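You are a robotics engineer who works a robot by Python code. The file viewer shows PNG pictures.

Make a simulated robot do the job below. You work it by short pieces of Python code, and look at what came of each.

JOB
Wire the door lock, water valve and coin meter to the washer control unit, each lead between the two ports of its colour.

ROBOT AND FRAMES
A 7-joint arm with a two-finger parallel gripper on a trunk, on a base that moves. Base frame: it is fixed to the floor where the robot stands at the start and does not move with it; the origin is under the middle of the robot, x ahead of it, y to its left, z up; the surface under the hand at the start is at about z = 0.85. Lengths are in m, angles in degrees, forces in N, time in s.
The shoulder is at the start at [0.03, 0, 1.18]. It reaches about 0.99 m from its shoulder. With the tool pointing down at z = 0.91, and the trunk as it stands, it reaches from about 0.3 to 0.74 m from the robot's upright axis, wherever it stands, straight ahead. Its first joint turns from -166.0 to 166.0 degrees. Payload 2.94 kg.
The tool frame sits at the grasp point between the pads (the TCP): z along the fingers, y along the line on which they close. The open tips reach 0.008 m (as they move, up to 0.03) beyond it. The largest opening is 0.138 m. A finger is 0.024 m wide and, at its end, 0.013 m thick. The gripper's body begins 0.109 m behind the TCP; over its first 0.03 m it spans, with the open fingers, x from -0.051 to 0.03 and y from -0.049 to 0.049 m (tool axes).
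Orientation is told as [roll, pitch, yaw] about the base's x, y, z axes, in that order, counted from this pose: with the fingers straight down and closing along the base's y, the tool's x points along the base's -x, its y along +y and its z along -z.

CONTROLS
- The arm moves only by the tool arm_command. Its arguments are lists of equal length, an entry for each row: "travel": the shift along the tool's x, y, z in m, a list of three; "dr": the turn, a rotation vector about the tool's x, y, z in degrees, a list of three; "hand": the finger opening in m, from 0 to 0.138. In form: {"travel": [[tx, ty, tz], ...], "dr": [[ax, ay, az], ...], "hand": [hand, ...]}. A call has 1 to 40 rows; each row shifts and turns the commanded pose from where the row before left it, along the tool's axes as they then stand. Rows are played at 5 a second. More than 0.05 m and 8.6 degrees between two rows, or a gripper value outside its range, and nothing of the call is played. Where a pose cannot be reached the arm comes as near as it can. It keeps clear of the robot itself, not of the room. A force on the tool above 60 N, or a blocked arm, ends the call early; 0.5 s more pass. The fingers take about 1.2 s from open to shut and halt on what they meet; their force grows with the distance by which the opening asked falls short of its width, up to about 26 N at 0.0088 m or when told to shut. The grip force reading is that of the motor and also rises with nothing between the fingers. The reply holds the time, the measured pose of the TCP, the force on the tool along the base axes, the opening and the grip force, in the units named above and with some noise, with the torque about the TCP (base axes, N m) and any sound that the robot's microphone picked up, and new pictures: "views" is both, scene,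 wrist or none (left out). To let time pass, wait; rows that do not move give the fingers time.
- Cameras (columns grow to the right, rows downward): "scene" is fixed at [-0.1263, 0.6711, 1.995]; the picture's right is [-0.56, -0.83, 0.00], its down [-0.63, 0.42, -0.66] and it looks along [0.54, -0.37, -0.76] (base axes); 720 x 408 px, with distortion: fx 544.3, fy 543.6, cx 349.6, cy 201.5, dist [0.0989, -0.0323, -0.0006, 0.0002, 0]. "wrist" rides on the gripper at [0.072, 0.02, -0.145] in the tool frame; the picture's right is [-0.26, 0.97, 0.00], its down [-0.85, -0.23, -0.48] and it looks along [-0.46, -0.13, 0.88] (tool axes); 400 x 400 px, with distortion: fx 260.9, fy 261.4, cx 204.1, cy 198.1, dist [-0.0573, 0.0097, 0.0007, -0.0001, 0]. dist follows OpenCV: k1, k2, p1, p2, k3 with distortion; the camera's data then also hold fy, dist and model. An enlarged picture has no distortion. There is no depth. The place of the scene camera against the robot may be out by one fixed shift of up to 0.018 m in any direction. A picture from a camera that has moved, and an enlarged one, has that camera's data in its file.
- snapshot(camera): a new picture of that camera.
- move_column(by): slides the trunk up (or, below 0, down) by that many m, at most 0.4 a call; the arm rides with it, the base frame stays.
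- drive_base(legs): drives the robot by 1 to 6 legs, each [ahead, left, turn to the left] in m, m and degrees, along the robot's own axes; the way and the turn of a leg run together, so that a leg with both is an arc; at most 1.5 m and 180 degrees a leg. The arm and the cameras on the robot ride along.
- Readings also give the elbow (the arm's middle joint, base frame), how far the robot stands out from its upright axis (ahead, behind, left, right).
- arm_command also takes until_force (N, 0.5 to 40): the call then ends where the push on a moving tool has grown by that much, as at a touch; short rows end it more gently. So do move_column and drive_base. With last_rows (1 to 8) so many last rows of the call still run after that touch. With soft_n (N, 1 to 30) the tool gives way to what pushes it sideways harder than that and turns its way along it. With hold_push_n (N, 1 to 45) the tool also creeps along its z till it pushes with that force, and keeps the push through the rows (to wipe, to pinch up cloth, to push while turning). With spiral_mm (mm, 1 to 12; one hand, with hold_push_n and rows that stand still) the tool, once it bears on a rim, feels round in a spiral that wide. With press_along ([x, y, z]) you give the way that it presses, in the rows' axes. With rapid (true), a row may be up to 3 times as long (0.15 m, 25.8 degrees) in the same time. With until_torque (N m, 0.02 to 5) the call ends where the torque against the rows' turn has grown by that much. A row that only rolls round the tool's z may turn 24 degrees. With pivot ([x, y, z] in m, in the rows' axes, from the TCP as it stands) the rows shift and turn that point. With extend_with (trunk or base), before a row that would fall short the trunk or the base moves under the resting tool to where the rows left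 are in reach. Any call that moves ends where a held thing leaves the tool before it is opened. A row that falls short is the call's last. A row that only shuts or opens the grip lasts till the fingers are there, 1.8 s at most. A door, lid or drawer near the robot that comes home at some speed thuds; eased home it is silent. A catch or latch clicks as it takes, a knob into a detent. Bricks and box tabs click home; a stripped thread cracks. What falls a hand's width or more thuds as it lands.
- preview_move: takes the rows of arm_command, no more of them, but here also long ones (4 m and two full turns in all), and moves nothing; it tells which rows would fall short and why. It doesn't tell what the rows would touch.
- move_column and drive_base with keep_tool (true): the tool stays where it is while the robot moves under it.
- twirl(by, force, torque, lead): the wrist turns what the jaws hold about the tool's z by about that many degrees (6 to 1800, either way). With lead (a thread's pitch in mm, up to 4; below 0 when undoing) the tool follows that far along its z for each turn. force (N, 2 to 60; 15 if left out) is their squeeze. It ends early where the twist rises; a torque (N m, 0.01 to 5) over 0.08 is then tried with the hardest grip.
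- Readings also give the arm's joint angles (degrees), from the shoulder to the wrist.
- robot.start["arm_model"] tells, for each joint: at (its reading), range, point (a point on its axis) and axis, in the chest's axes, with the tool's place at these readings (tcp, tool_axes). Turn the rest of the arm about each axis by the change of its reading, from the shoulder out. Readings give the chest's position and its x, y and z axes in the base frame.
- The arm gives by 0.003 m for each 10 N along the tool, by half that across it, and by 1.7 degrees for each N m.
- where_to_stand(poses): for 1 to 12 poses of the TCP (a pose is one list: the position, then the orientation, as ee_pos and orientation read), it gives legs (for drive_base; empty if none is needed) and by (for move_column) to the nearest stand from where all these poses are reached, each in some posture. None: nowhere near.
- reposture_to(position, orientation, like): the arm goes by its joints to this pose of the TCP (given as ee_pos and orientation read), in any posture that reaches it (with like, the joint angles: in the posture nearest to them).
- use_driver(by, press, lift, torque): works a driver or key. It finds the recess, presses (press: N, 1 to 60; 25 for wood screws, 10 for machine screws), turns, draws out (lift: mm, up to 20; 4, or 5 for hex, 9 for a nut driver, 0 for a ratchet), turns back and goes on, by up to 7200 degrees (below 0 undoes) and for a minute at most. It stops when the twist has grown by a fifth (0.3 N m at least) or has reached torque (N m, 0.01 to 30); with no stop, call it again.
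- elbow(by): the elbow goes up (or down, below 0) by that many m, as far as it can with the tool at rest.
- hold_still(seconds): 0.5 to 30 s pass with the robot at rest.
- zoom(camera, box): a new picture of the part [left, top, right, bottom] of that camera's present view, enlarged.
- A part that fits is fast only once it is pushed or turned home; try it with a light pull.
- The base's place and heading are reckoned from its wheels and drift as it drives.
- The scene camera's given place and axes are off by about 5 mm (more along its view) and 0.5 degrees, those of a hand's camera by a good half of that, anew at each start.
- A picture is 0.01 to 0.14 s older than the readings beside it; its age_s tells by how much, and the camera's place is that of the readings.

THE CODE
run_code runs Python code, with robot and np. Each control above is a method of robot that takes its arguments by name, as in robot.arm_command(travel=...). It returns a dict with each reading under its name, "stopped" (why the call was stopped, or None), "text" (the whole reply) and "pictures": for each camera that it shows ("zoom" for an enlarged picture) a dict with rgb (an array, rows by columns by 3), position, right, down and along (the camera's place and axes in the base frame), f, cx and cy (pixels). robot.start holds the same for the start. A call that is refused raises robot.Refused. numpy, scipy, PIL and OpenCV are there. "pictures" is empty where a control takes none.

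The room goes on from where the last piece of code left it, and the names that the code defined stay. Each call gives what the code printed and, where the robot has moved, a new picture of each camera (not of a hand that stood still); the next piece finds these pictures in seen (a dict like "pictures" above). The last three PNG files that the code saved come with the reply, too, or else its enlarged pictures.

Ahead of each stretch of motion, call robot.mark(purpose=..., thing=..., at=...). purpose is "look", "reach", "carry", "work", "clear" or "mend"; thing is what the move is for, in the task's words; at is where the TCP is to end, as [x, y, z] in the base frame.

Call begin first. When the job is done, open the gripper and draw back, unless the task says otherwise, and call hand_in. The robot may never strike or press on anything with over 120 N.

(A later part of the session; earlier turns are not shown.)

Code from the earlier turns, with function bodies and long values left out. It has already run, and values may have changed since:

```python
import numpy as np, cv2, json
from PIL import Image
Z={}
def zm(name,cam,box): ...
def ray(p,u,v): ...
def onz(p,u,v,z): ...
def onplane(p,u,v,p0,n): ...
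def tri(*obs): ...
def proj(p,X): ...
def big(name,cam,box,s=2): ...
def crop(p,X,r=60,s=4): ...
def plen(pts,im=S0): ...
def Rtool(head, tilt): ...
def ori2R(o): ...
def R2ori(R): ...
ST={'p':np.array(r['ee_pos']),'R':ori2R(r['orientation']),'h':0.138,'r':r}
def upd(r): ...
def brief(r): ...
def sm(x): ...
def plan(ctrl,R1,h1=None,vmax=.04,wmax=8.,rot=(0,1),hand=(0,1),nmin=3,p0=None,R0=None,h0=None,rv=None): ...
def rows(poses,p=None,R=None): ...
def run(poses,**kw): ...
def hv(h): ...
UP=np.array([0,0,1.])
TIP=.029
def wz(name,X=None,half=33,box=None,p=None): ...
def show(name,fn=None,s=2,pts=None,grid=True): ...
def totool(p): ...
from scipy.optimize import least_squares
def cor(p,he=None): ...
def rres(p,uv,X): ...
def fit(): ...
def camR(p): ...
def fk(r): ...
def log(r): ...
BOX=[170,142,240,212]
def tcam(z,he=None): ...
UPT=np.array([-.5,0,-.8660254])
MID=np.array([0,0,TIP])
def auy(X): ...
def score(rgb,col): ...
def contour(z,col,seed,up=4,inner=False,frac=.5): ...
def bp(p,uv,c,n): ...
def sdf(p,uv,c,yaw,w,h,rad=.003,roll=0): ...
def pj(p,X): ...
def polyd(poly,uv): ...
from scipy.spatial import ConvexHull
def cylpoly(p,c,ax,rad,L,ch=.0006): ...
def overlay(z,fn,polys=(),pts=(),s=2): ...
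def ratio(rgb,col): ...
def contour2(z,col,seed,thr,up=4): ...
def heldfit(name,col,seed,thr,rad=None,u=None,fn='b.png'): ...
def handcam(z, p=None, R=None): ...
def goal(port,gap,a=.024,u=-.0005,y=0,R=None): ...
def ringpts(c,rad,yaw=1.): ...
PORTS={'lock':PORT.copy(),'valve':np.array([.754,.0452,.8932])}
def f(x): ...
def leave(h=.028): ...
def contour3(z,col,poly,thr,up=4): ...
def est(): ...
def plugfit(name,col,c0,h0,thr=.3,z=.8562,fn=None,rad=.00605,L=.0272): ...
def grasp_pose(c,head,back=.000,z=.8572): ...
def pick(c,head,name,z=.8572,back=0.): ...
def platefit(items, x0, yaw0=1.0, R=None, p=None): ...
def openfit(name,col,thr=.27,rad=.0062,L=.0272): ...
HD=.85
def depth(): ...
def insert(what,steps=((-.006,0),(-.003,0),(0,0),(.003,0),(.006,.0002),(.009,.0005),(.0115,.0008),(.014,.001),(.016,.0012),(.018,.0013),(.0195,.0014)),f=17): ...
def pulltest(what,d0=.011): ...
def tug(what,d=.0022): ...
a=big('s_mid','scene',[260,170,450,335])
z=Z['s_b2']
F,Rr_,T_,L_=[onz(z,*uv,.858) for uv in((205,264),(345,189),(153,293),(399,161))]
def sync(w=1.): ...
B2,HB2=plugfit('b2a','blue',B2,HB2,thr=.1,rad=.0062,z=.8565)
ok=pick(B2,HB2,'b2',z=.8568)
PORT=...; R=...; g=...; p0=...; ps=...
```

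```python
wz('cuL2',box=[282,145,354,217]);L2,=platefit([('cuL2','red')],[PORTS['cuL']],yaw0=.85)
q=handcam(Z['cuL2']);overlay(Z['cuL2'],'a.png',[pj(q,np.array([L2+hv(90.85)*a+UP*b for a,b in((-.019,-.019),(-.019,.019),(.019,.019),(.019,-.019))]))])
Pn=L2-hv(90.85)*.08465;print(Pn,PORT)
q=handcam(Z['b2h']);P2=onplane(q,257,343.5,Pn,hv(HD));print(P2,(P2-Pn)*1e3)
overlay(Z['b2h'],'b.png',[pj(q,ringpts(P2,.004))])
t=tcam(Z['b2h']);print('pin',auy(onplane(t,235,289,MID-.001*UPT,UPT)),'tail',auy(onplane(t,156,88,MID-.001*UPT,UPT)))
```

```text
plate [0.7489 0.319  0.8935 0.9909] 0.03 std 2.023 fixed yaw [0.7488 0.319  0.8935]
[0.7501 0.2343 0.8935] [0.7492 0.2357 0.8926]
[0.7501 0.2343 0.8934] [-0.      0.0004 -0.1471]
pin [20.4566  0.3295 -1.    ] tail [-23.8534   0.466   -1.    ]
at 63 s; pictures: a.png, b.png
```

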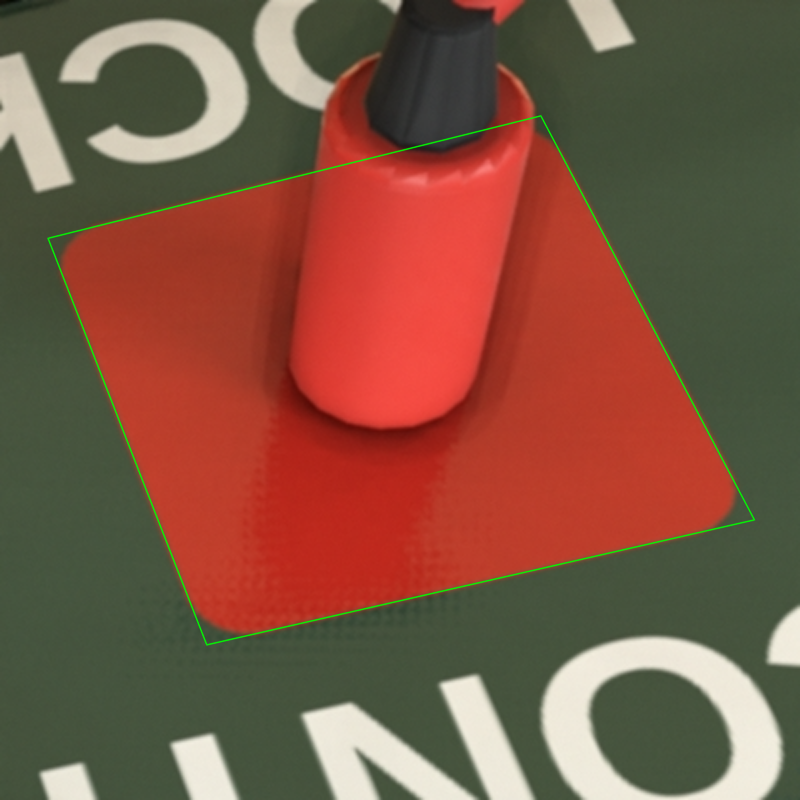

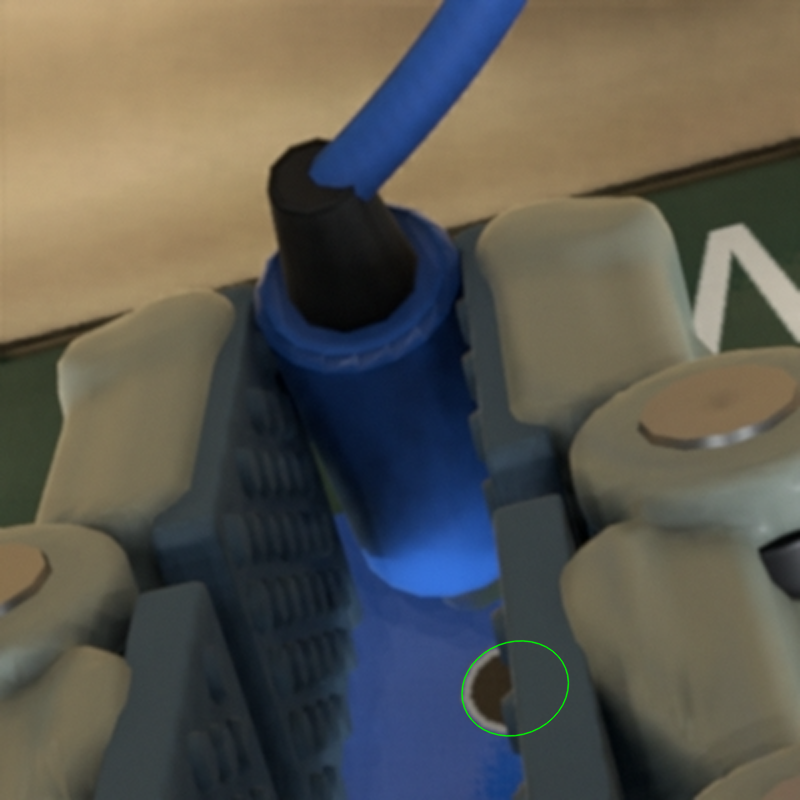

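```python
PORT=Pn.copy();A=dict(a=.023,u=-.0009,y=.0002)
STEPS=((-.008,0),(-.005,0),(-.002,0),(.001,0),(.004,0),(.007,.0001),(.0095,.0006),(.012,.0012),(.0145,.0018),(.0165,.0023),(.0185,.0027),(.020,.003),(.022,.0033))
r=insert('blue plug into the control unit VALVE port',STEPS,f=16)
wz('i4',box=[130,120,280,270]);show('i4')
```

```text
{'t': 65.7, 'stopped': "stopped in row 11: the force on the tool changed by as much as was asked; the commanded pose now lies on the row's line, as far along as the tool got", 'ee_pos': [0.7215, 0.2328, 0.9201], 'orientation': [0.1, -29.2, 0.9], 'force': [-1.2, 0.8, 2.7], 'ft_torque': [0.01, 0.01, 0.03], 'gripper_width': 0.0128, 'finger_force': 26.0, 'joint angles': [-23.5, 54.6, -34.3, 87.8, 66.6, 25.6, -49.4]}
["joints allow a turn about the tool's z of: [220.0, -220.0]", 'heard: snap', "stopped in row 11: the force on the tool changed by as much as was asked; the commanded pose now lies on the row's line, as far along as the tool got"]
err mm [-13.0933  -1.0838  -2.7592] deg [0.0747 0.8012 0.0994]
cmd [0.7215 0.2328 0.9201] ee [0.7215 0.2328 0.9201] cam [0.7209 0.2339 0.9193] fk [0.7209 0.2345 0.92  ] ori ee [  0.1 -29.2   0.9] cam [  0.1386 -29.2782   1.0443]
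mid rel. first touch mm [8.1739 0.2651 0.0471]
at 66 s; pictures: scene, wrist, i4.png
```

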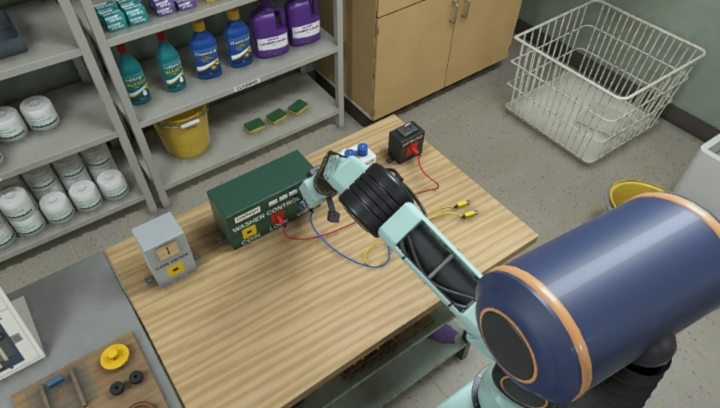

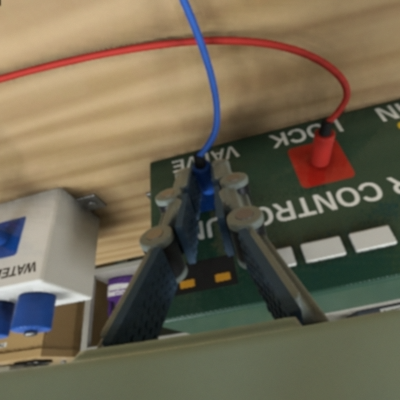

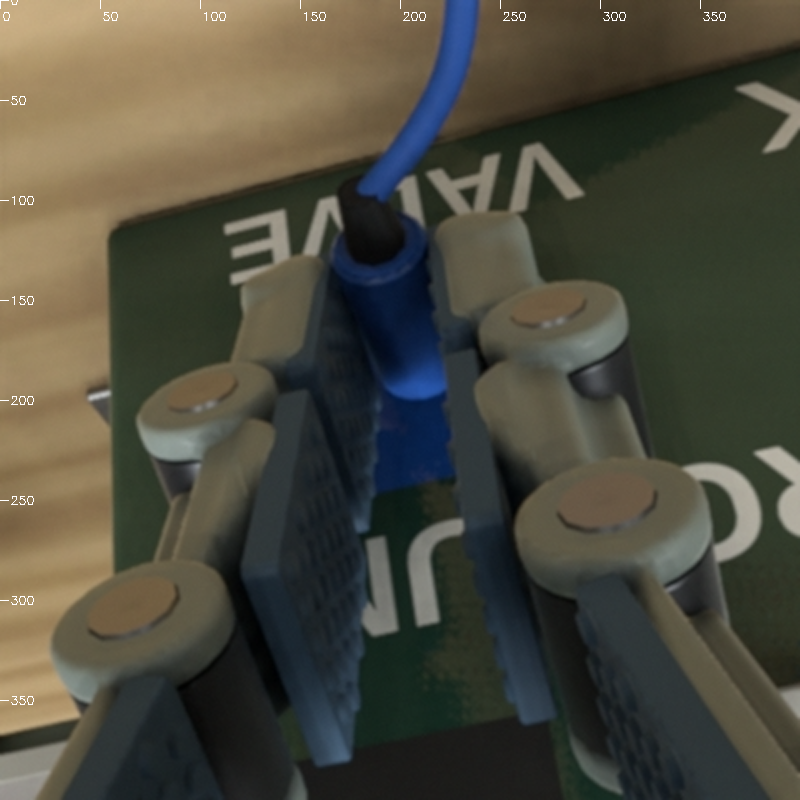

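```python
r=tug('the blue plug in the control unit',d=.0016)
a=big('yp2','scene',[448,195,483,223]);Image.fromarray(a['rgb']).save('a.png');print(a['f'],a['cx'],a['cy'])
a=big('s_mid','scene',[300,170,490,290]);Image.fromarray(a['rgb']).save('b.png')
def cw(k):
    q=cor(Z[k]);return q
q=Z['wy']
```

```text
{'t': 66.6, 'stopped': None, 'ee_pos': [0.7211, 0.2328, 0.9199], 'orientation': [-0.2, -30.0, 1.0], 'force': [2.0, 2.9, -0.9], 'ft_torque': [0.07, -0.04, 0.09], 'gripper_width': 0.0128, 'finger_force': 25.8, 'joint angles': [-23.3, 54.0, -33.4, 88.8, 67.6, 24.0, -51.0]}
['mean force: [2.36, 2.72, -1.73]', "joints allow a turn about the tool's z of: [220.0, -220.0]"]
err mm [ 1.1998  0.0237 -0.2   ] deg [-0.2476 -0.8042 -0.0482]
cmd [0.7199 0.2328 0.9201] ee [0.7211 0.2328 0.9199] cam [0.7205 0.2322 0.9184] fk [0.72   0.2347 0.9203] ori ee [ -0.2 -30.    1. ] cam [ -0.2303 -30.0346   1.1207]
mid rel. first touch mm [ 7.9339 -0.3954  0.0038]
8018.8 -1339.7 94.7
at 67 s; pictures: scene, wrist, a.png, b.png
```

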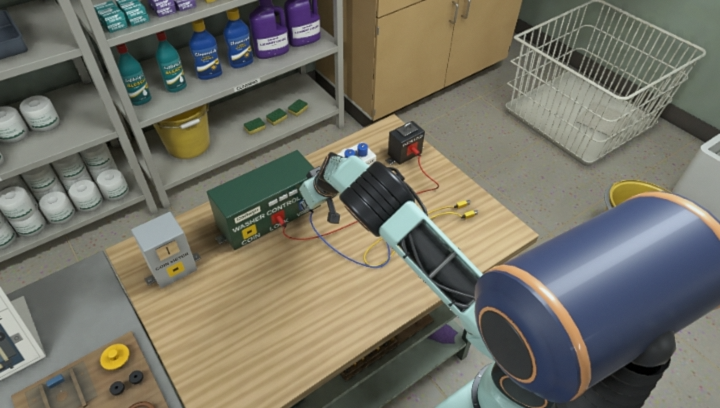

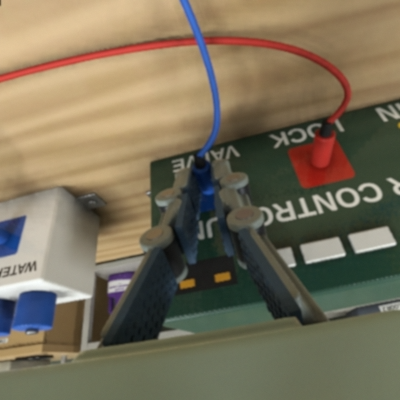

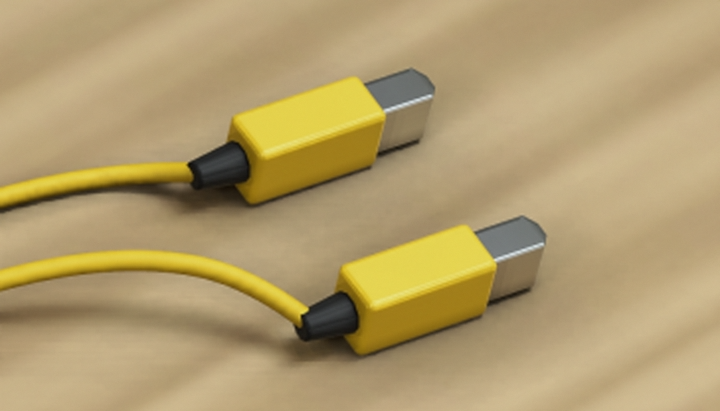

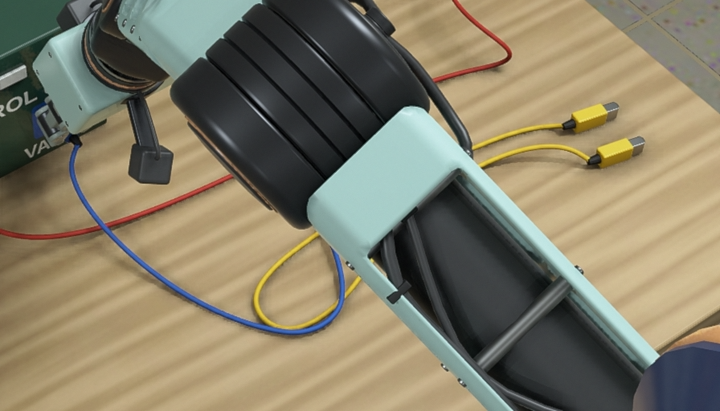

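```python
robot.mark(purpose='clear',thing='blue plug in the control unit',at=[0.68,0.23,0.97])
r=run([(ST['p'],ST['R'],.026)]);sync()
Y1=np.array([.5335,-.137,.858]);HY1=-101.
g,R=grasp_pose(Y1+hv(HY1+90)*.005+hv(HY1)*.007,HY1);p0=ST['p']
robot.mark(purpose='reach',thing='yellow lead, first plug',at=[float(x) for x in g+UP*.009])
ps=plan([p0+[-.05,0,.11],[.58,.04,1.03],g+UP*.12,g+UP*.034],R,.030,vmax=.042,wmax=8,rot=(.12,.9))
print(len(ps),robot.preview_move(**rows(ps))['text'])
r=run(ps);sync()
wz('y1a',X=Y1,half=35);show(handcam(Z['y1a']),'y1a.png',pts=[Y1])
wz('y12',X=Y1-hv(HY1+90)*.02,half=55);show('y12')
```

```text
{'t': 67.8, 'stopped': None, 'ee_pos': [0.7211, 0.2327, 0.92], 'orientation': [0.0, -30.0, 1.1], 'force': [0.1, -0.6, -0.7], 'ft_torque': [0.0, 0.03, 0.0], 'gripper_width': 0.0258, 'finger_force': 0.1, 'joint angles': [-23.2, 54.0, -33.3, 88.7, 67.6, 24.0, -51.0]}
['mean force: [0.09, 0.58, 0.4]', "joints allow a turn about the tool's z of: [220.0, -220.0]"]
err mm [ 1.1998 -0.0763 -0.1   ] deg [-0.073  -0.8014  0.1506]
cmd [0.7199 0.2328 0.9201] ee [0.7211 0.2327 0.92  ] cam [0.7205 0.232  0.9185] fk [0.7206 0.2349 0.9206] ori ee [  0.  -30.    1.1] cam [ -0.1703 -30.039    1.1542]
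17 every row is in reach
{'t': 71.9, 'stopped': None, 'ee_pos': [0.5365, -0.1303, 0.918], 'orientation': [-0.3, -30.2, -101.4], 'force': [-0.7, -0.5, -0.3], 'ft_torque': [-0.03, -0.01, 0.01], 'gripper_width': 0.0298, 'finger_force': 0.0, 'joint angles': [-16.5, 80.1, -74.5, 82.3, 54.8, 54.2, 48.3]}
["joints allow a turn about the tool's z of: [130.0, -280.0]"]
err mm [-3.3392  0.2918  1.6853] deg [-0.1458  0.2935 -0.5505]
cmd [ 0.5398 -0.1306  0.9163] ee [ 0.5365 -0.1303  0.918 ] cam [ 0.5364 -0.1286  0.9177] fk [ 0.537  -0.1299  0.9205] ori ee [  -0.3  -30.2 -101.4] cam [  -0.3639  -30.2703 -101.3692]
at 72 s; pictures: scene, wrist, y1a.png, y12.png
```

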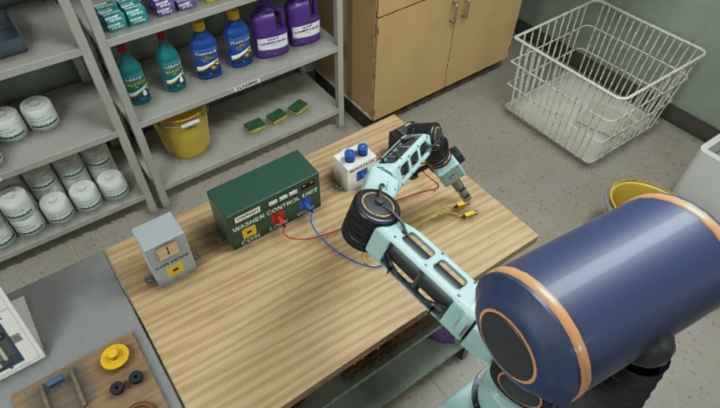

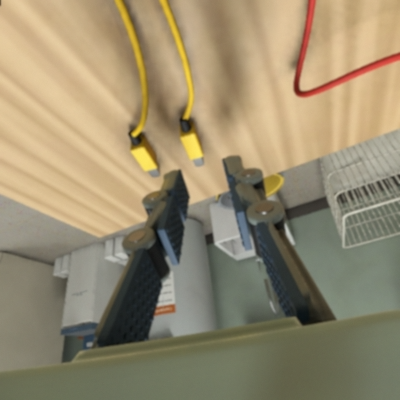

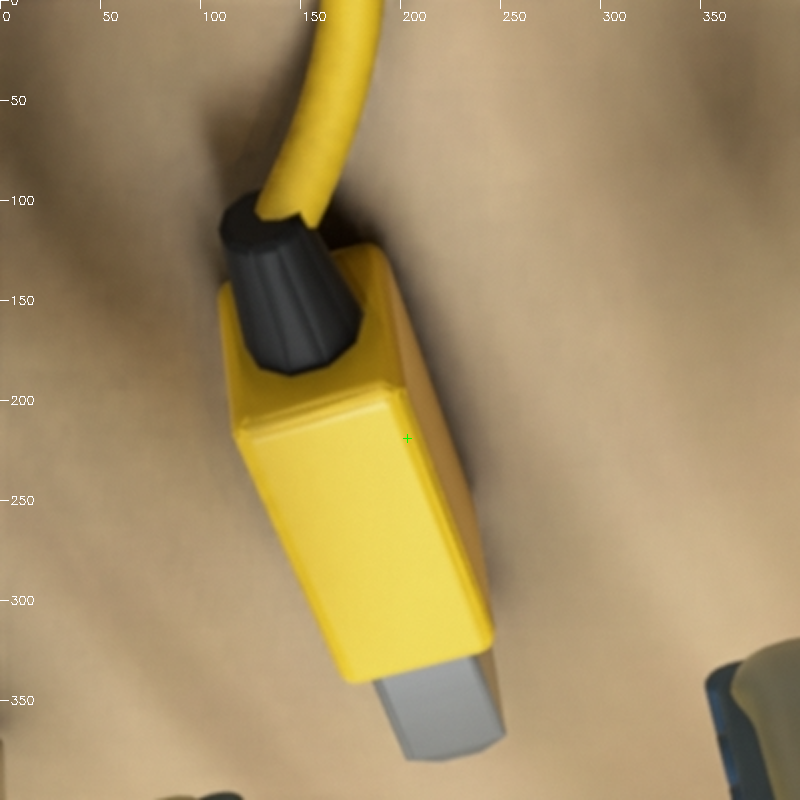

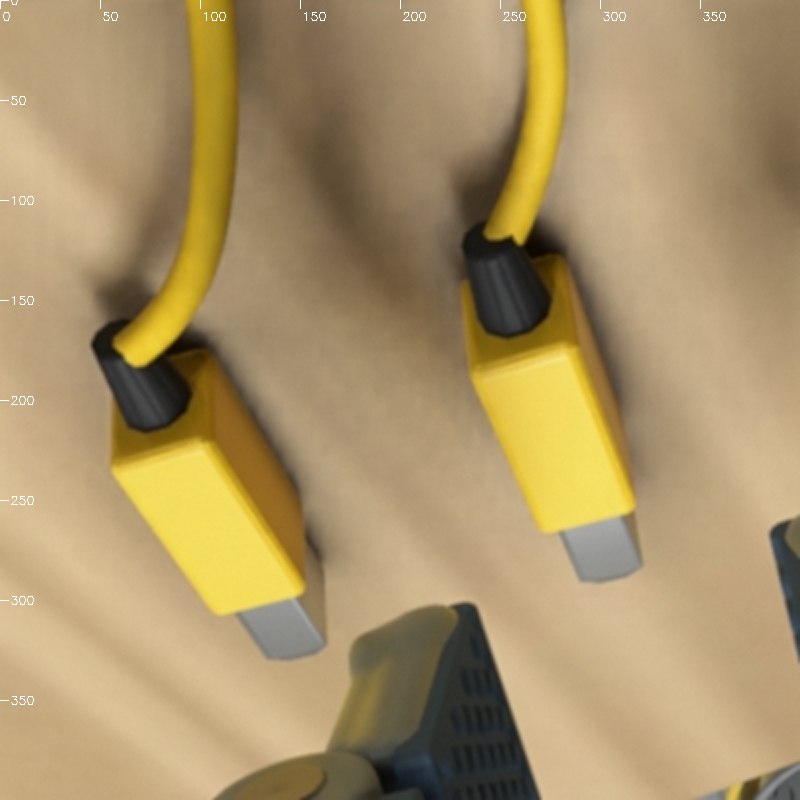

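```python
def boxpts(c,ax,side,L,w,h,ch=.0005):
    up=np.cross(ax,side);P=[]
    for a in(-1,1):
        for b in(-1,1):
            for d in(-1,1):
                for k in range(3):
                    e=np.full(3,ch);e[k]=0
                    P.append(c+a*ax*(L/2-e[0])+b*side*(w/2-e[1])+d*up*(h/2-e[2]))
    return np.array(P)
def hull(p,X): q=pj(p,X);return q[ConvexHull(q).vertices]
def boxfit(name,c0,h0,w,h,L=.027,free=False,thr=.35,fn=None,cam=None,zt=.85):
    p=handcam(Z[name]) if cam is None else cam
    mk=lambda x,w=w,h=h,L=L:hull(p,boxpts(np.array([x[0],x[1],zt+h/2]),hv(x[2]),hv(x[2]+90),L,w,h))
    x0=[c0[0],c0[1],h0];c_=contour3(Z[name],'yel',mk(x0),thr)
    for fs in(15,8,3,1):
        s=least_squares(lambda x:polyd(mk(x),c_),x0,x_scale=[.001,.001,1],loss='cauchy',f_scale=fs);x0=s.x
    poly=mk(x0)
    s2=least_squares(lambda x:polyd(mk(x,*x[3:]),c_),[*x0,w,h,L],x_scale=[.001,.001,1,.001,.001,.001],loss='cauchy',f_scale=1)
    if free: poly=mk(s2.x,*s2.x[3:])
    print(name,s.x,np.mean(abs(s.fun)<1.2),'free',s2.x,np.mean(abs(s2.fun)<1.2))
    overlay(Z[name],fn or name+'.png',[poly],c_[::3]);return np.array([*x0[:2],zt+h/2]),x0[2]
Y1,HY1=boxfit('y1a',[.528,-.138],-101,.012,.016,free=True)
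Y2,HY2=boxfit('y12',[.489,-.130],-101,.012,.016,free=True)
p=handcam(Z['y1a'])
print([onz(p,*uv,.864) for uv in[(186,339),(236,327),(204,380),(253,368)]])
T=onz(p,203,194,.866);print(onz(p,116,217,.866),T,onplane(p,190,120,T,hv(HY1)))
```

```text
y1a [   0.5298   -0.1369 -103.5769] 0.3354330708661417 free [   0.5283   -0.139  -101.4064    0.0101    0.014     0.027 ] 0.5511811023622047
y12 [   0.5054   -0.1032 -124.5899] 0.07057256990679095 free [   0.4881   -0.1246 -136.1773    0.0029   -0.0259    0.0707] 0.2529960053262317
[array([ 0.5228, -0.1514,  0.864 ]), array([ 0.5301, -0.153 ,  0.864 ]), array([ 0.5209, -0.1612,  0.864 ]), array([ 0.5283, -0.1628,  0.864 ])]
[ 0.5268 -0.1232  0.866 ] [ 0.5382 -0.1256  0.866 ] [ 0.5379 -0.1256  0.8521]
at 72 s; pictures: y1a.png, y12.png
```

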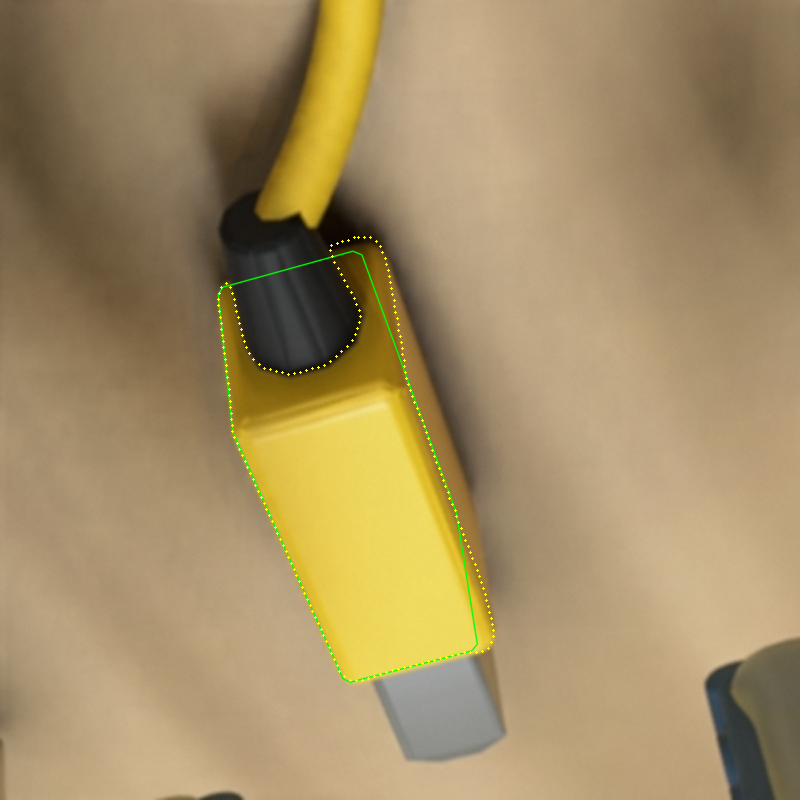

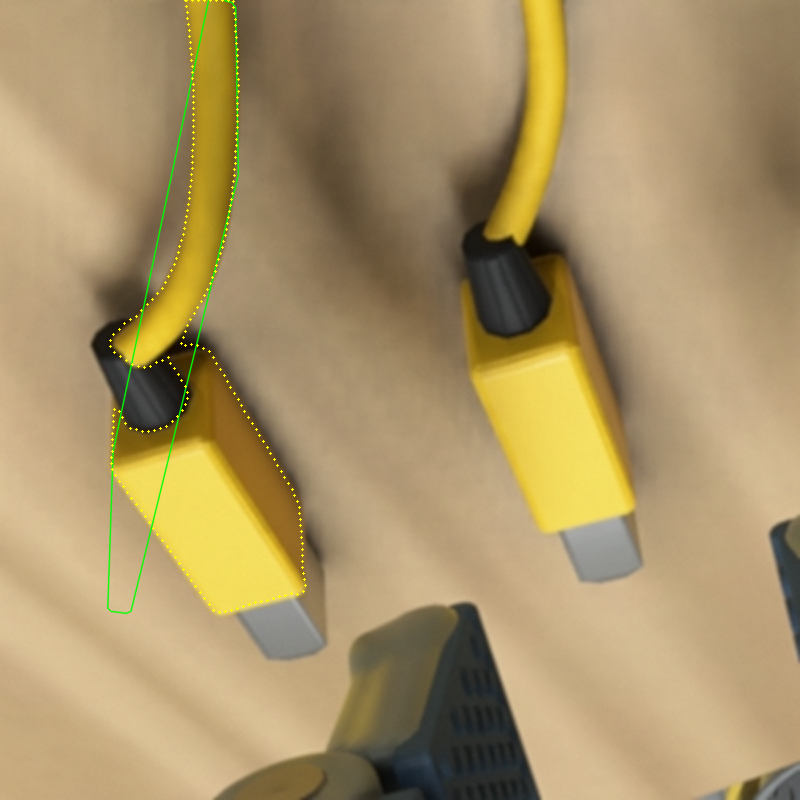

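```python
def topfit(name,uvs,z):
    p=handcam(Z[name]);T=np.array([onz(p,*uv,z) for uv in uvs]);ax=(T[2]+T[3]-T[0]-T[1])/2
    h=np.degrees(np.arctan2(ax[1],ax[0]));print(name,T.mean(0),'head',h,'len',np.linalg.norm(ax),'wid',np.linalg.norm(T[0]-T[1]),np.linalg.norm(T[2]-T[3]));return T.mean(0),h
Y1,HY1=topfit('y1a',[(116,217),(203,194),(172,343),(248,323)],.8652)
Y2,HY2=topfit('y12',[(55,233),(106,219),(108,309),(153,297)],.8652)
HY1=-101.5
def tip_over(c,head,sgn,op=.030):
    R=Rtool(head,30);n=hv(head+90)*sgn
    def P(face,hgt): 
        m=np.array([c[0],c[1],.856+hgt])+hv(head)*.007+n*(face+op/2);return m-TIP*R[:,2]
    ps=plan([P(-.010,.024),P(-.010,.0095)],R,op,vmax=.012)
    ps+=[(P(*x),R,op) for x in((-.008,.0096),(-.0058,.0105),(-.0027,.013),(.0011,.015),(.005,.016),(.0075,.0165))]
    robot.mark(purpose='work',thing='tip the yellow plug onto its wide side',at=[float(x) for x in ps[-1][0]])
    return run(ps)
r=tip_over(Y1,HY1,1);sync()
wz('y1b',X=np.array([*Y1[:2],.856])+hv(HY1+90)*.012,half=40);show('y1b')
```

```text
y1a [ 0.5295 -0.138   0.8652] head -101.82906202092067 len 0.026246042869251505 wid 0.01166878054781016 0.011374819724853252
y12 [ 0.491  -0.1298  0.8652] head -102.52886543972703 len 0.027108059349163903 wid 0.011398712924053268 0.011193732968666206
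{'t': 74.5, 'stopped': None, 'ee_pos': [0.5529, -0.1353, 0.8985], 'orientation': [-0.2, -29.7, -101.5], 'force': [-0.4, -1.0, 0.2], 'ft_torque': [0.02, 0.0, -0.06], 'gripper_width': 0.0302, 'finger_force': 0.1, 'joint angles': [-13.8, 82.2, -72.9, 77.2, 54.6, 54.5, 51.1]}
["joints allow a turn about the tool's z of: [130.0, -280.0]"]
err mm [-0.1431 -0.1816  0.8853] deg [ 0.3286  0.1102 -0.0995]
cmd [ 0.553  -0.1351  0.8976] ee [ 0.5529 -0.1353  0.8985] cam [ 0.5528 -0.1357  0.8976] fk [ 0.5527 -0.1351  0.8994] ori ee [  -0.2  -29.7 -101.5] cam [  -0.2953  -29.7351 -101.3781]
at 74 s; pictures: scene, wrist, y1b.png
```

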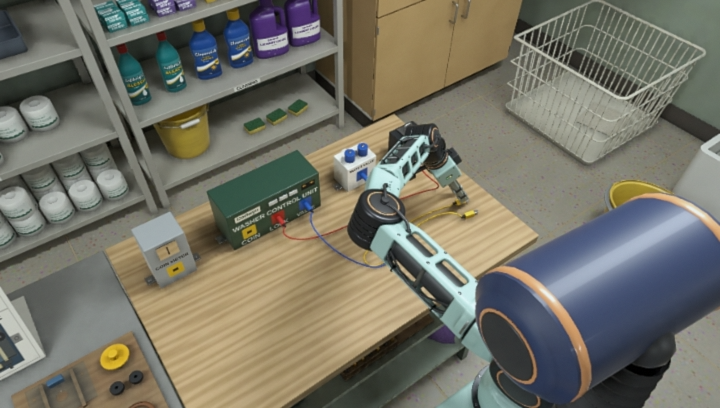

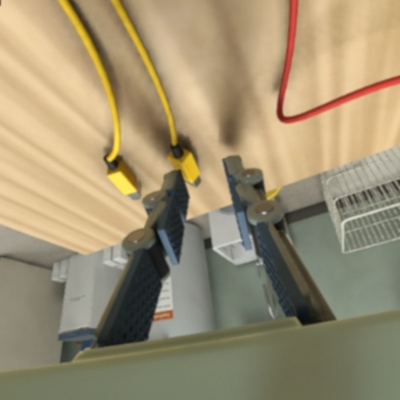

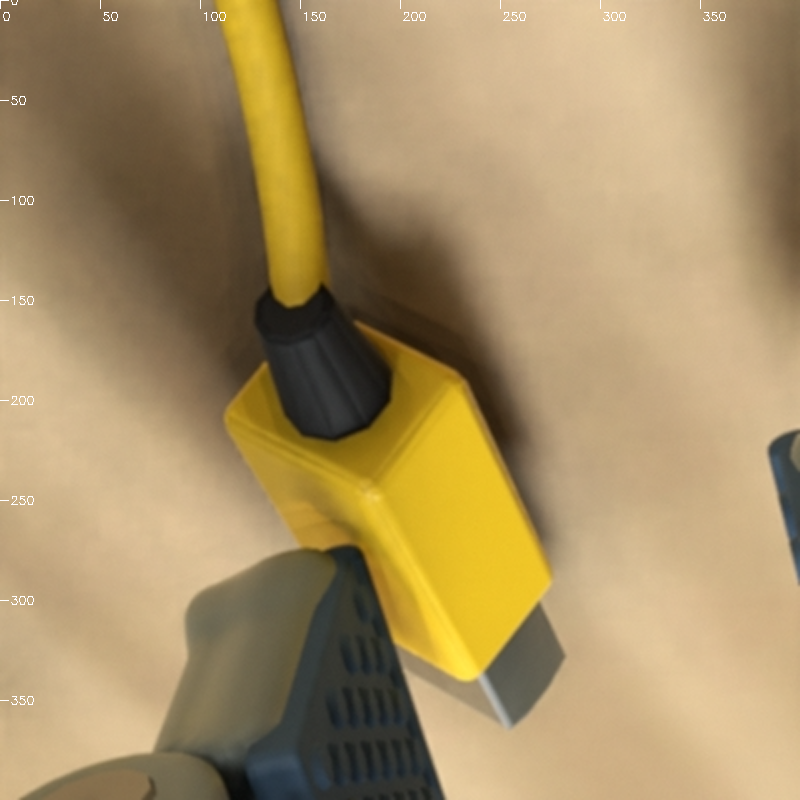

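```python
def rollfit(name,obs,c0,h0,r0,w=.0116,h=.0152,L=.0268,freez=False):
    p=handcam(Z[name])
    def geo(x):
        ax=hv(x[2]);n=hv(x[2]+90);th=np.radians(x[3]);s=n*np.cos(th)-UP*np.sin(th);u=n*np.sin(th)+UP*np.cos(th)
        zc=.85+(abs(s[2])*w+abs(u[2])*h)/2+(x[4] if freez else 0)
        return np.array([x[0],x[1],zc]),ax,s,u
    def f(x):
        c,ax,s,u=geo(x);X=np.array([c+a*ax*L/2+b*s*(w/2-.0002)+d*u*(h/2-.0002) for (a,b,d),uv in obs]);return (pj(p,X)-np.array([uv for k,uv in obs])).ravel()
    s=least_squares(f,[c0[0],c0[1],h0,r0]+([0] if freez else []),x_scale=[.001,.001,1,1]+([.001] if freez else []));print(s.x,s.fun.round(1));return geo(s.x),s.x
G,x=rollfit('y1b',[((-1,-1,-1),(112,208)),((-1,-1,1),(186,248)),((-1,1,1),(233,190)),((1,-1,1),(234,342)),((1,1,1),(276,289))],Y1,HY1,55)
n=hv(HY1+90);print('centre n,a',(G[0]-Y1)@n,(G[0]-Y1)@hv(HY1),G[0][2])
fc=ST['p']+ST['R']@np.array([.012,-.015,.029]);print('finger corner n,a,h',(fc-Y1)@n,(fc-Y1)@hv(HY1),fc[2]-.85,'dist to face',(fc-G[0])@(-G[2])-.0058)
a=big('yp3','scene',[448,195,483,223]);Image.fromarray(a['rgb']).save('a.png')
```

```text
[   0.5375   -0.1428 -101.9764   47.2719] [-4.  -0.6  0.1 -5.2  0.2 -4.8  2.7  7.   1.7  6.9]
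centre n,a 0.008825706766241654 0.0031270849739139634 0.859417326390604
finger corner n,a,h 0.007186131013869944 -0.0032733156173763017 0.017405619108971426 dist to face 0.0012166145624883948
at 74 s; pictures: a.png
```

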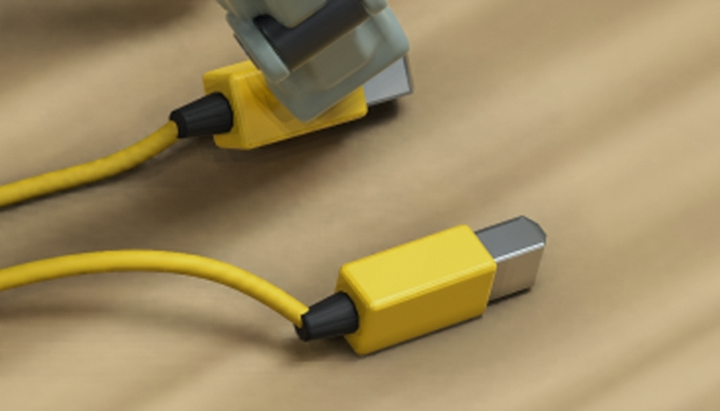

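```python
def PF(c,head,sgn,face,hgt,op=.030,a=.007):
    R=Rtool(head,30);n=hv(head+90)*sgn
    m=np.array([c[0],c[1],.856+hgt])+hv(head)*a+n*(face+op/2);return (m-TIP*R[:,2],R,op)
r=run([PF(Y1,HY1,1,*x) for x in((.0095,.0162),(.012,.0152),(.014,.0142))]);sync()
wz('y1c',X=np.array([*Y1[:2],.856])+hv(HY1+90)*.014,half=40);show('y1c')
a=big('yp3','scene',[448,195,483,223]);Image.fromarray(a['rgb']).save('a.png')
```

```text
{'t': 75.5, 'stopped': None, 'ee_pos': [0.5585, -0.1351, 0.8953], 'orientation': [0.3, -30.1, -101.3], 'force': [0.4, -0.3, 1.5], 'ft_torque': [-0.03, 0.01, 0.03], 'gripper_width': 0.0297, 'finger_force': 0.1, 'joint angles': [-13.7, 82.6, -72.7, 76.4, 54.7, 53.9, 51.5]}
["joints allow a turn about the tool's z of: [120.0, -280.0]"]
err mm [-0.9126  1.3143 -0.0147] deg [-0.1494 -0.2348  0.3502]
cmd [ 0.5594 -0.1364  0.8953] ee [ 0.5585 -0.1351  0.8953] cam [ 0.5585 -0.1354  0.8943] fk [ 0.5591 -0.135   0.8966] ori ee [   0.3  -30.1 -101.3] cam [   0.2911  -30.0493 -101.2731]
at 75 s; pictures: scene, wrist, y1c.png, a.png
```

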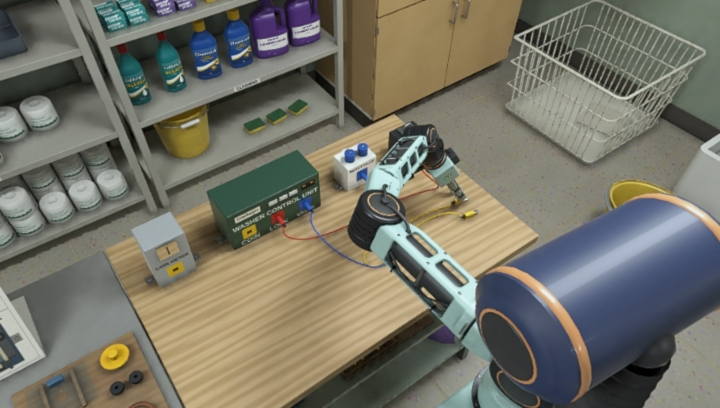

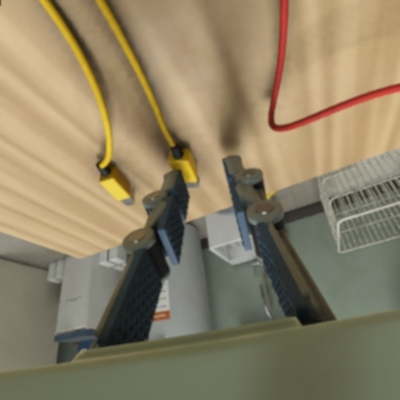

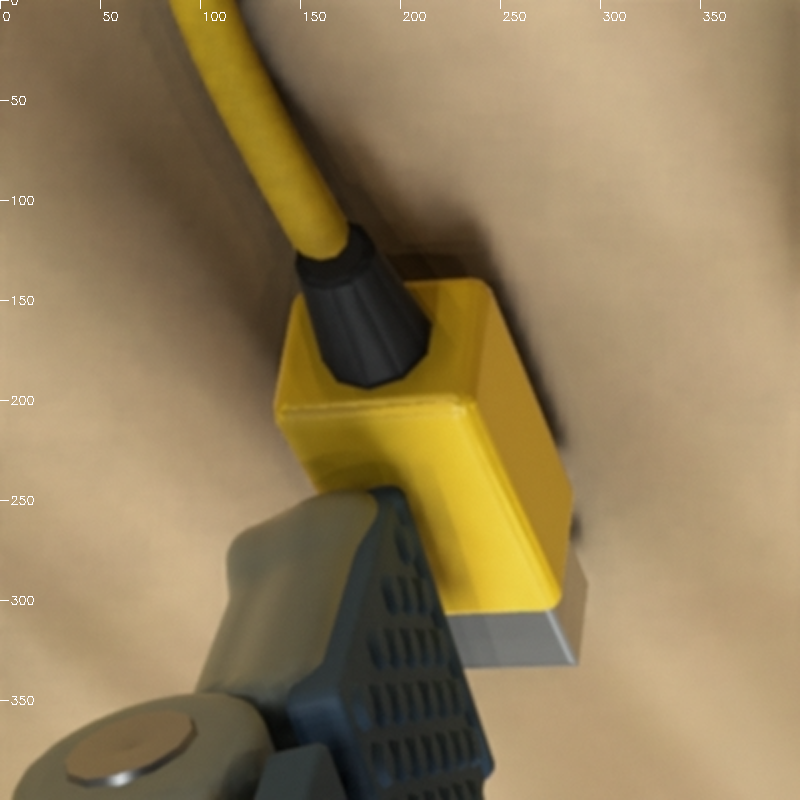

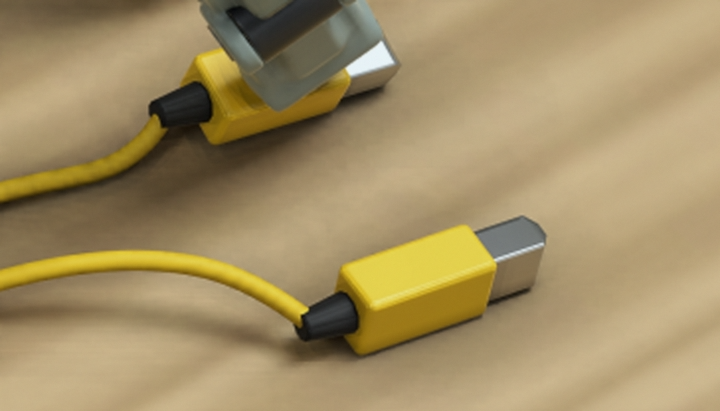

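```python
def posefit(name,obs,c0,h0,r0,w=.0116,h=.0156,L=.0268,cam=None,extra=()):
    p=handcam(Z[name]) if cam is None else cam
    def geo(x):
        ax=hv(x[3])*np.cos(np.radians(x[5]))+UP*np.sin(np.radians(x[5]));n=hv(x[3]+90);v=np.cross(ax,n);th=np.radians(x[4])
        return x[:3],ax,n*np.cos(th)-v*np.sin(th),n*np.sin(th)+v*np.cos(th)
    def pts(x,ks):
        c,ax,s,u=geo(x);return np.array([c+a*ax*(L/2-.0002)+b*s*(w/2-.0002)+d*u*(h/2-.0002) for (a,b,d) in ks])
    def f(x): return (pj(p,pts(x,[k for k,uv in obs]))-np.array([uv for k,uv in obs])).ravel()
    s=least_squares(f,[*c0,h0,r0,0],x_scale=[.001,.001,.001,1,1,1]);print(name,'c',s.x[:3],'head,roll,pitch',s.x[3:],'res',s.fun.round(1))
    print('  corner heights mm',((pts(s.x,[(a,b,d) for a in(-1,1) for b in(-1,1) for d in(-1,1)])[:,2]-.85)*1e3).round(1));return s.x
x=posefit('y1c',[((-1,-1,-1),(136,208)),((-1,-1,1),(237,201)),((-1,1,1),(244,139)),((-1,1,-1),(147,146)),((1,-1,1),(280,305)),((1,1,1),(287,245))],[.545,-.142,.857],HY1,77)
x=posefit('y1b',[((-1,-1,-1),(112,208)),((-1,-1,1),(186,248)),((-1,1,1),(233,190)),((1,-1,1),(234,342)),((1,1,1),(276,289))],[.5375,-.142,.859],HY1,50,cam=handcam(Z['y1b'],p=np.array([.5528,-.1354,.8985]),R=ori2R([-.25,-29.72,-101.44])))
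a=big('s_y','scene',[400,185,490,245]);Image.fromarray(a['rgb']).save('a.png')
```

```text
y1c c [ 0.5424 -0.1454  0.8547] head,roll,pitch [-102.2835   77.1927   -0.5342] res [-1.  -0.4 -0.1 -0.1  1.6  0.2 -0.5  0.8  0.2 -1.4 -0.1  0.8]
  corner heights mm [ 8.6 11.9 -2.3  1.   8.3 11.7 -2.6  0.8]
y1b c [ 0.5353 -0.1479  0.8541] head,roll,pitch [-101.5704   45.0157   -2.7152] res [-1.1 -0.3  0.4 -0.7  0.1  1.2  0.8 -0.9 -0.2  0.7]
  corner heights mm [ 3.3 14.1 -4.6  6.2  2.1 12.8 -5.8  4.9]
at 75 s; pictures: a.png
```

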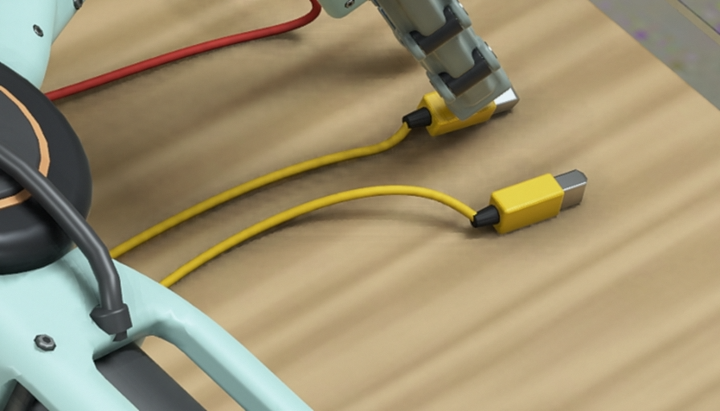

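```python
r=run([PF(Y1,HY1,1,*x) for x in((.0152,.013),(.016,.0118),(.016,.0118))])
wz('y1d',X=np.array([*Y1[:2],.856])+hv(HY1+90)*.014,half=40)
r=run([PF(Y1,HY1,1,*x) for x in((.016,.0145),(.014,.0175))]);sync()
wz('y1e',X=np.array([*Y1[:2],.856])+hv(HY1+90)*.014,half=40)
show('y1d');show('y1e')
```

```text
{'t': 76.2, 'stopped': None, 'ee_pos': [0.5619, -0.1377, 0.8937], 'orientation': [0.2, -30.0, -101.7], 'force': [-0.9, 1.7, 5.7], 'ft_torque': [0.11, 0.15, -0.04], 'gripper_width': 0.03, 'finger_force': 0.0, 'joint angles': [-13.0, 83.2, -72.8, 74.7, 54.3, 54.9, 52.8]}
["joints allow a turn about the tool's z of: [120.0, -280.0]"]
err mm [ 0.5275 -0.8869  0.7853] deg [-0.0348 -0.1697 -0.1   ]
{'t': 77.0, 'stopped': None, 'ee_pos': [0.5592, -0.1381, 0.8961], 'orientation': [0.3, -29.8, -101.8], 'force': [0.4, -0.9, 0.3], 'ft_torque': [-0.01, -0.01, -0.01], 'gripper_width': 0.03, 'finger_force': 0.1, 'joint angles': [-13.2, 82.6, -72.8, 75.6, 54.3, 54.5, 52.2]}
["joints allow a turn about the tool's z of: [120.0, -280.0]"]
err mm [-0.2126 -1.6857 -2.5147] deg [ 0.1434 -0.2951 -0.1505]
cmd [ 0.5594 -0.1364  0.8986] ee [ 0.5592 -0.1381  0.8961] cam [ 0.5599 -0.1372  0.8944] fk [ 0.5598 -0.1371  0.8982] ori ee [   0.3  -29.8 -101.8] cam [   0.2202  -29.9355 -101.7092]
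at 77 s; pictures: scene, wrist, y1d.png, y1e.png
```

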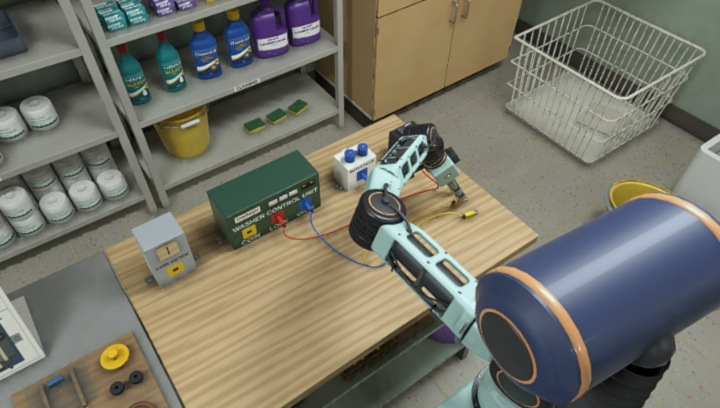

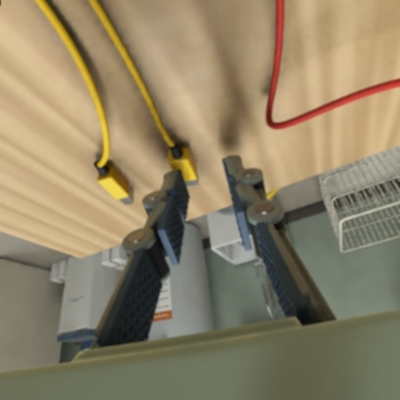

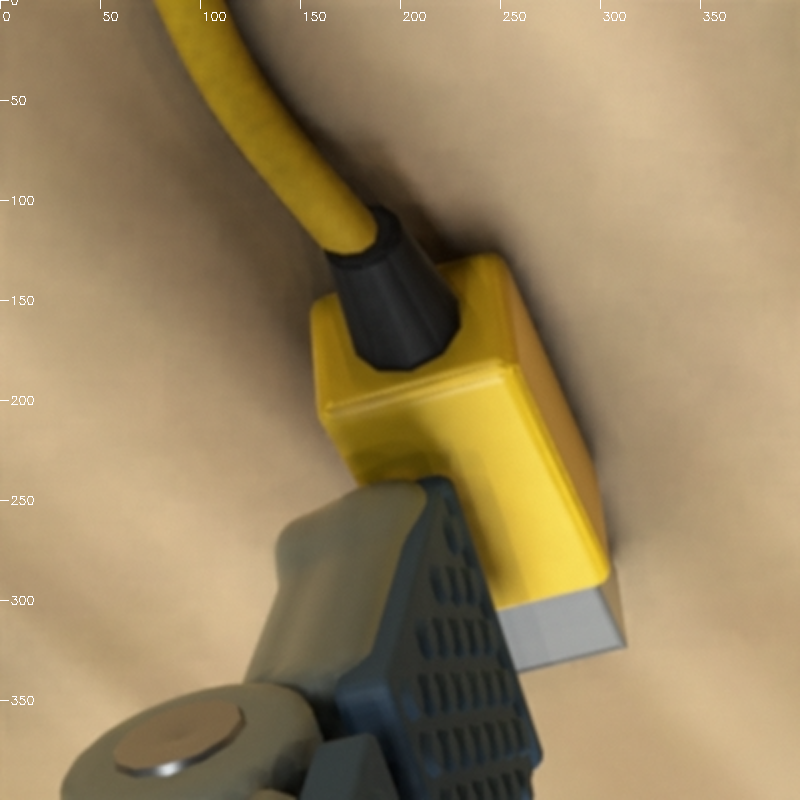

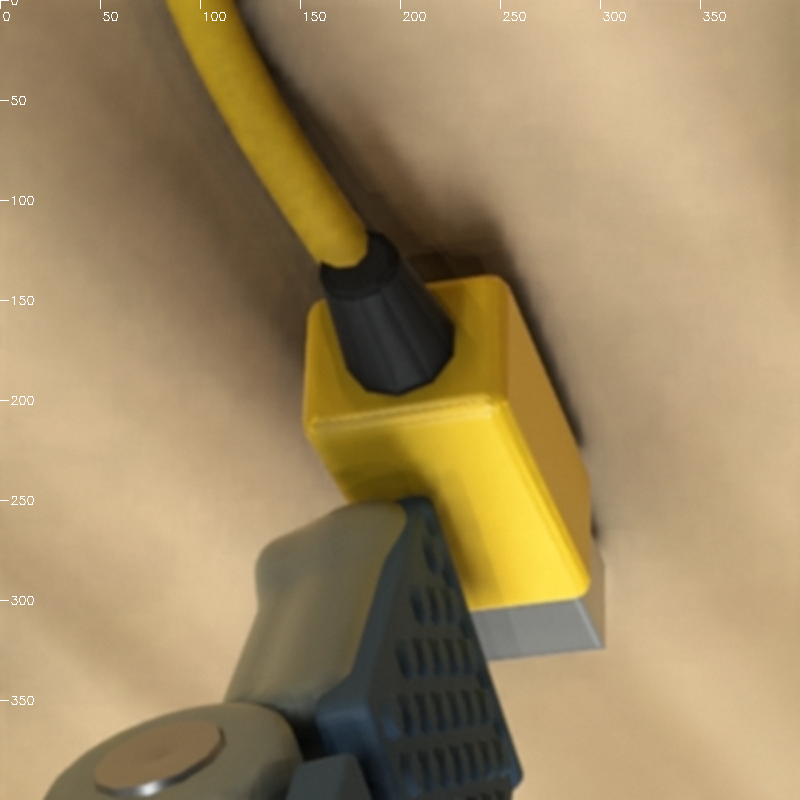

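```python
r=run([PF(Y1,HY1,1,*x) for x in((.014,.0195),(.013,.0235))]);sync()
wz('y1f',X=np.array([*Y1[:2],.856])+hv(HY1+90)*.010,half=40);show('y1f')
```

```text
{'t': 77.9, 'stopped': None, 'ee_pos': [0.5596, -0.1365, 0.9049], 'orientation': [0.1, -30.5, -101.5], 'force': [0.0, 0.3, -0.3], 'ft_torque': [-0.01, 0.05, -0.01], 'gripper_width': 0.0296, 'finger_force': 0.0, 'joint angles': [-13.9, 82.6, -74.2, 76.0, 54.6, 55.5, 51.8]}
["joints allow a turn about the tool's z of: [120.0, -280.0]"]
err mm [ 1.1673 -0.285   0.2853] deg [-0.5072  0.015   0.0504]
cmd [ 0.5584 -0.1362  0.9046] ee [ 0.5596 -0.1365  0.9049] cam [ 0.5601 -0.1351  0.9045] fk [ 0.559  -0.1359  0.9072] ori ee [   0.1  -30.5 -101.5] cam [   0.1073  -30.3898 -101.5018]
at 78 s; pictures: scene, wrist, y1f.png
```

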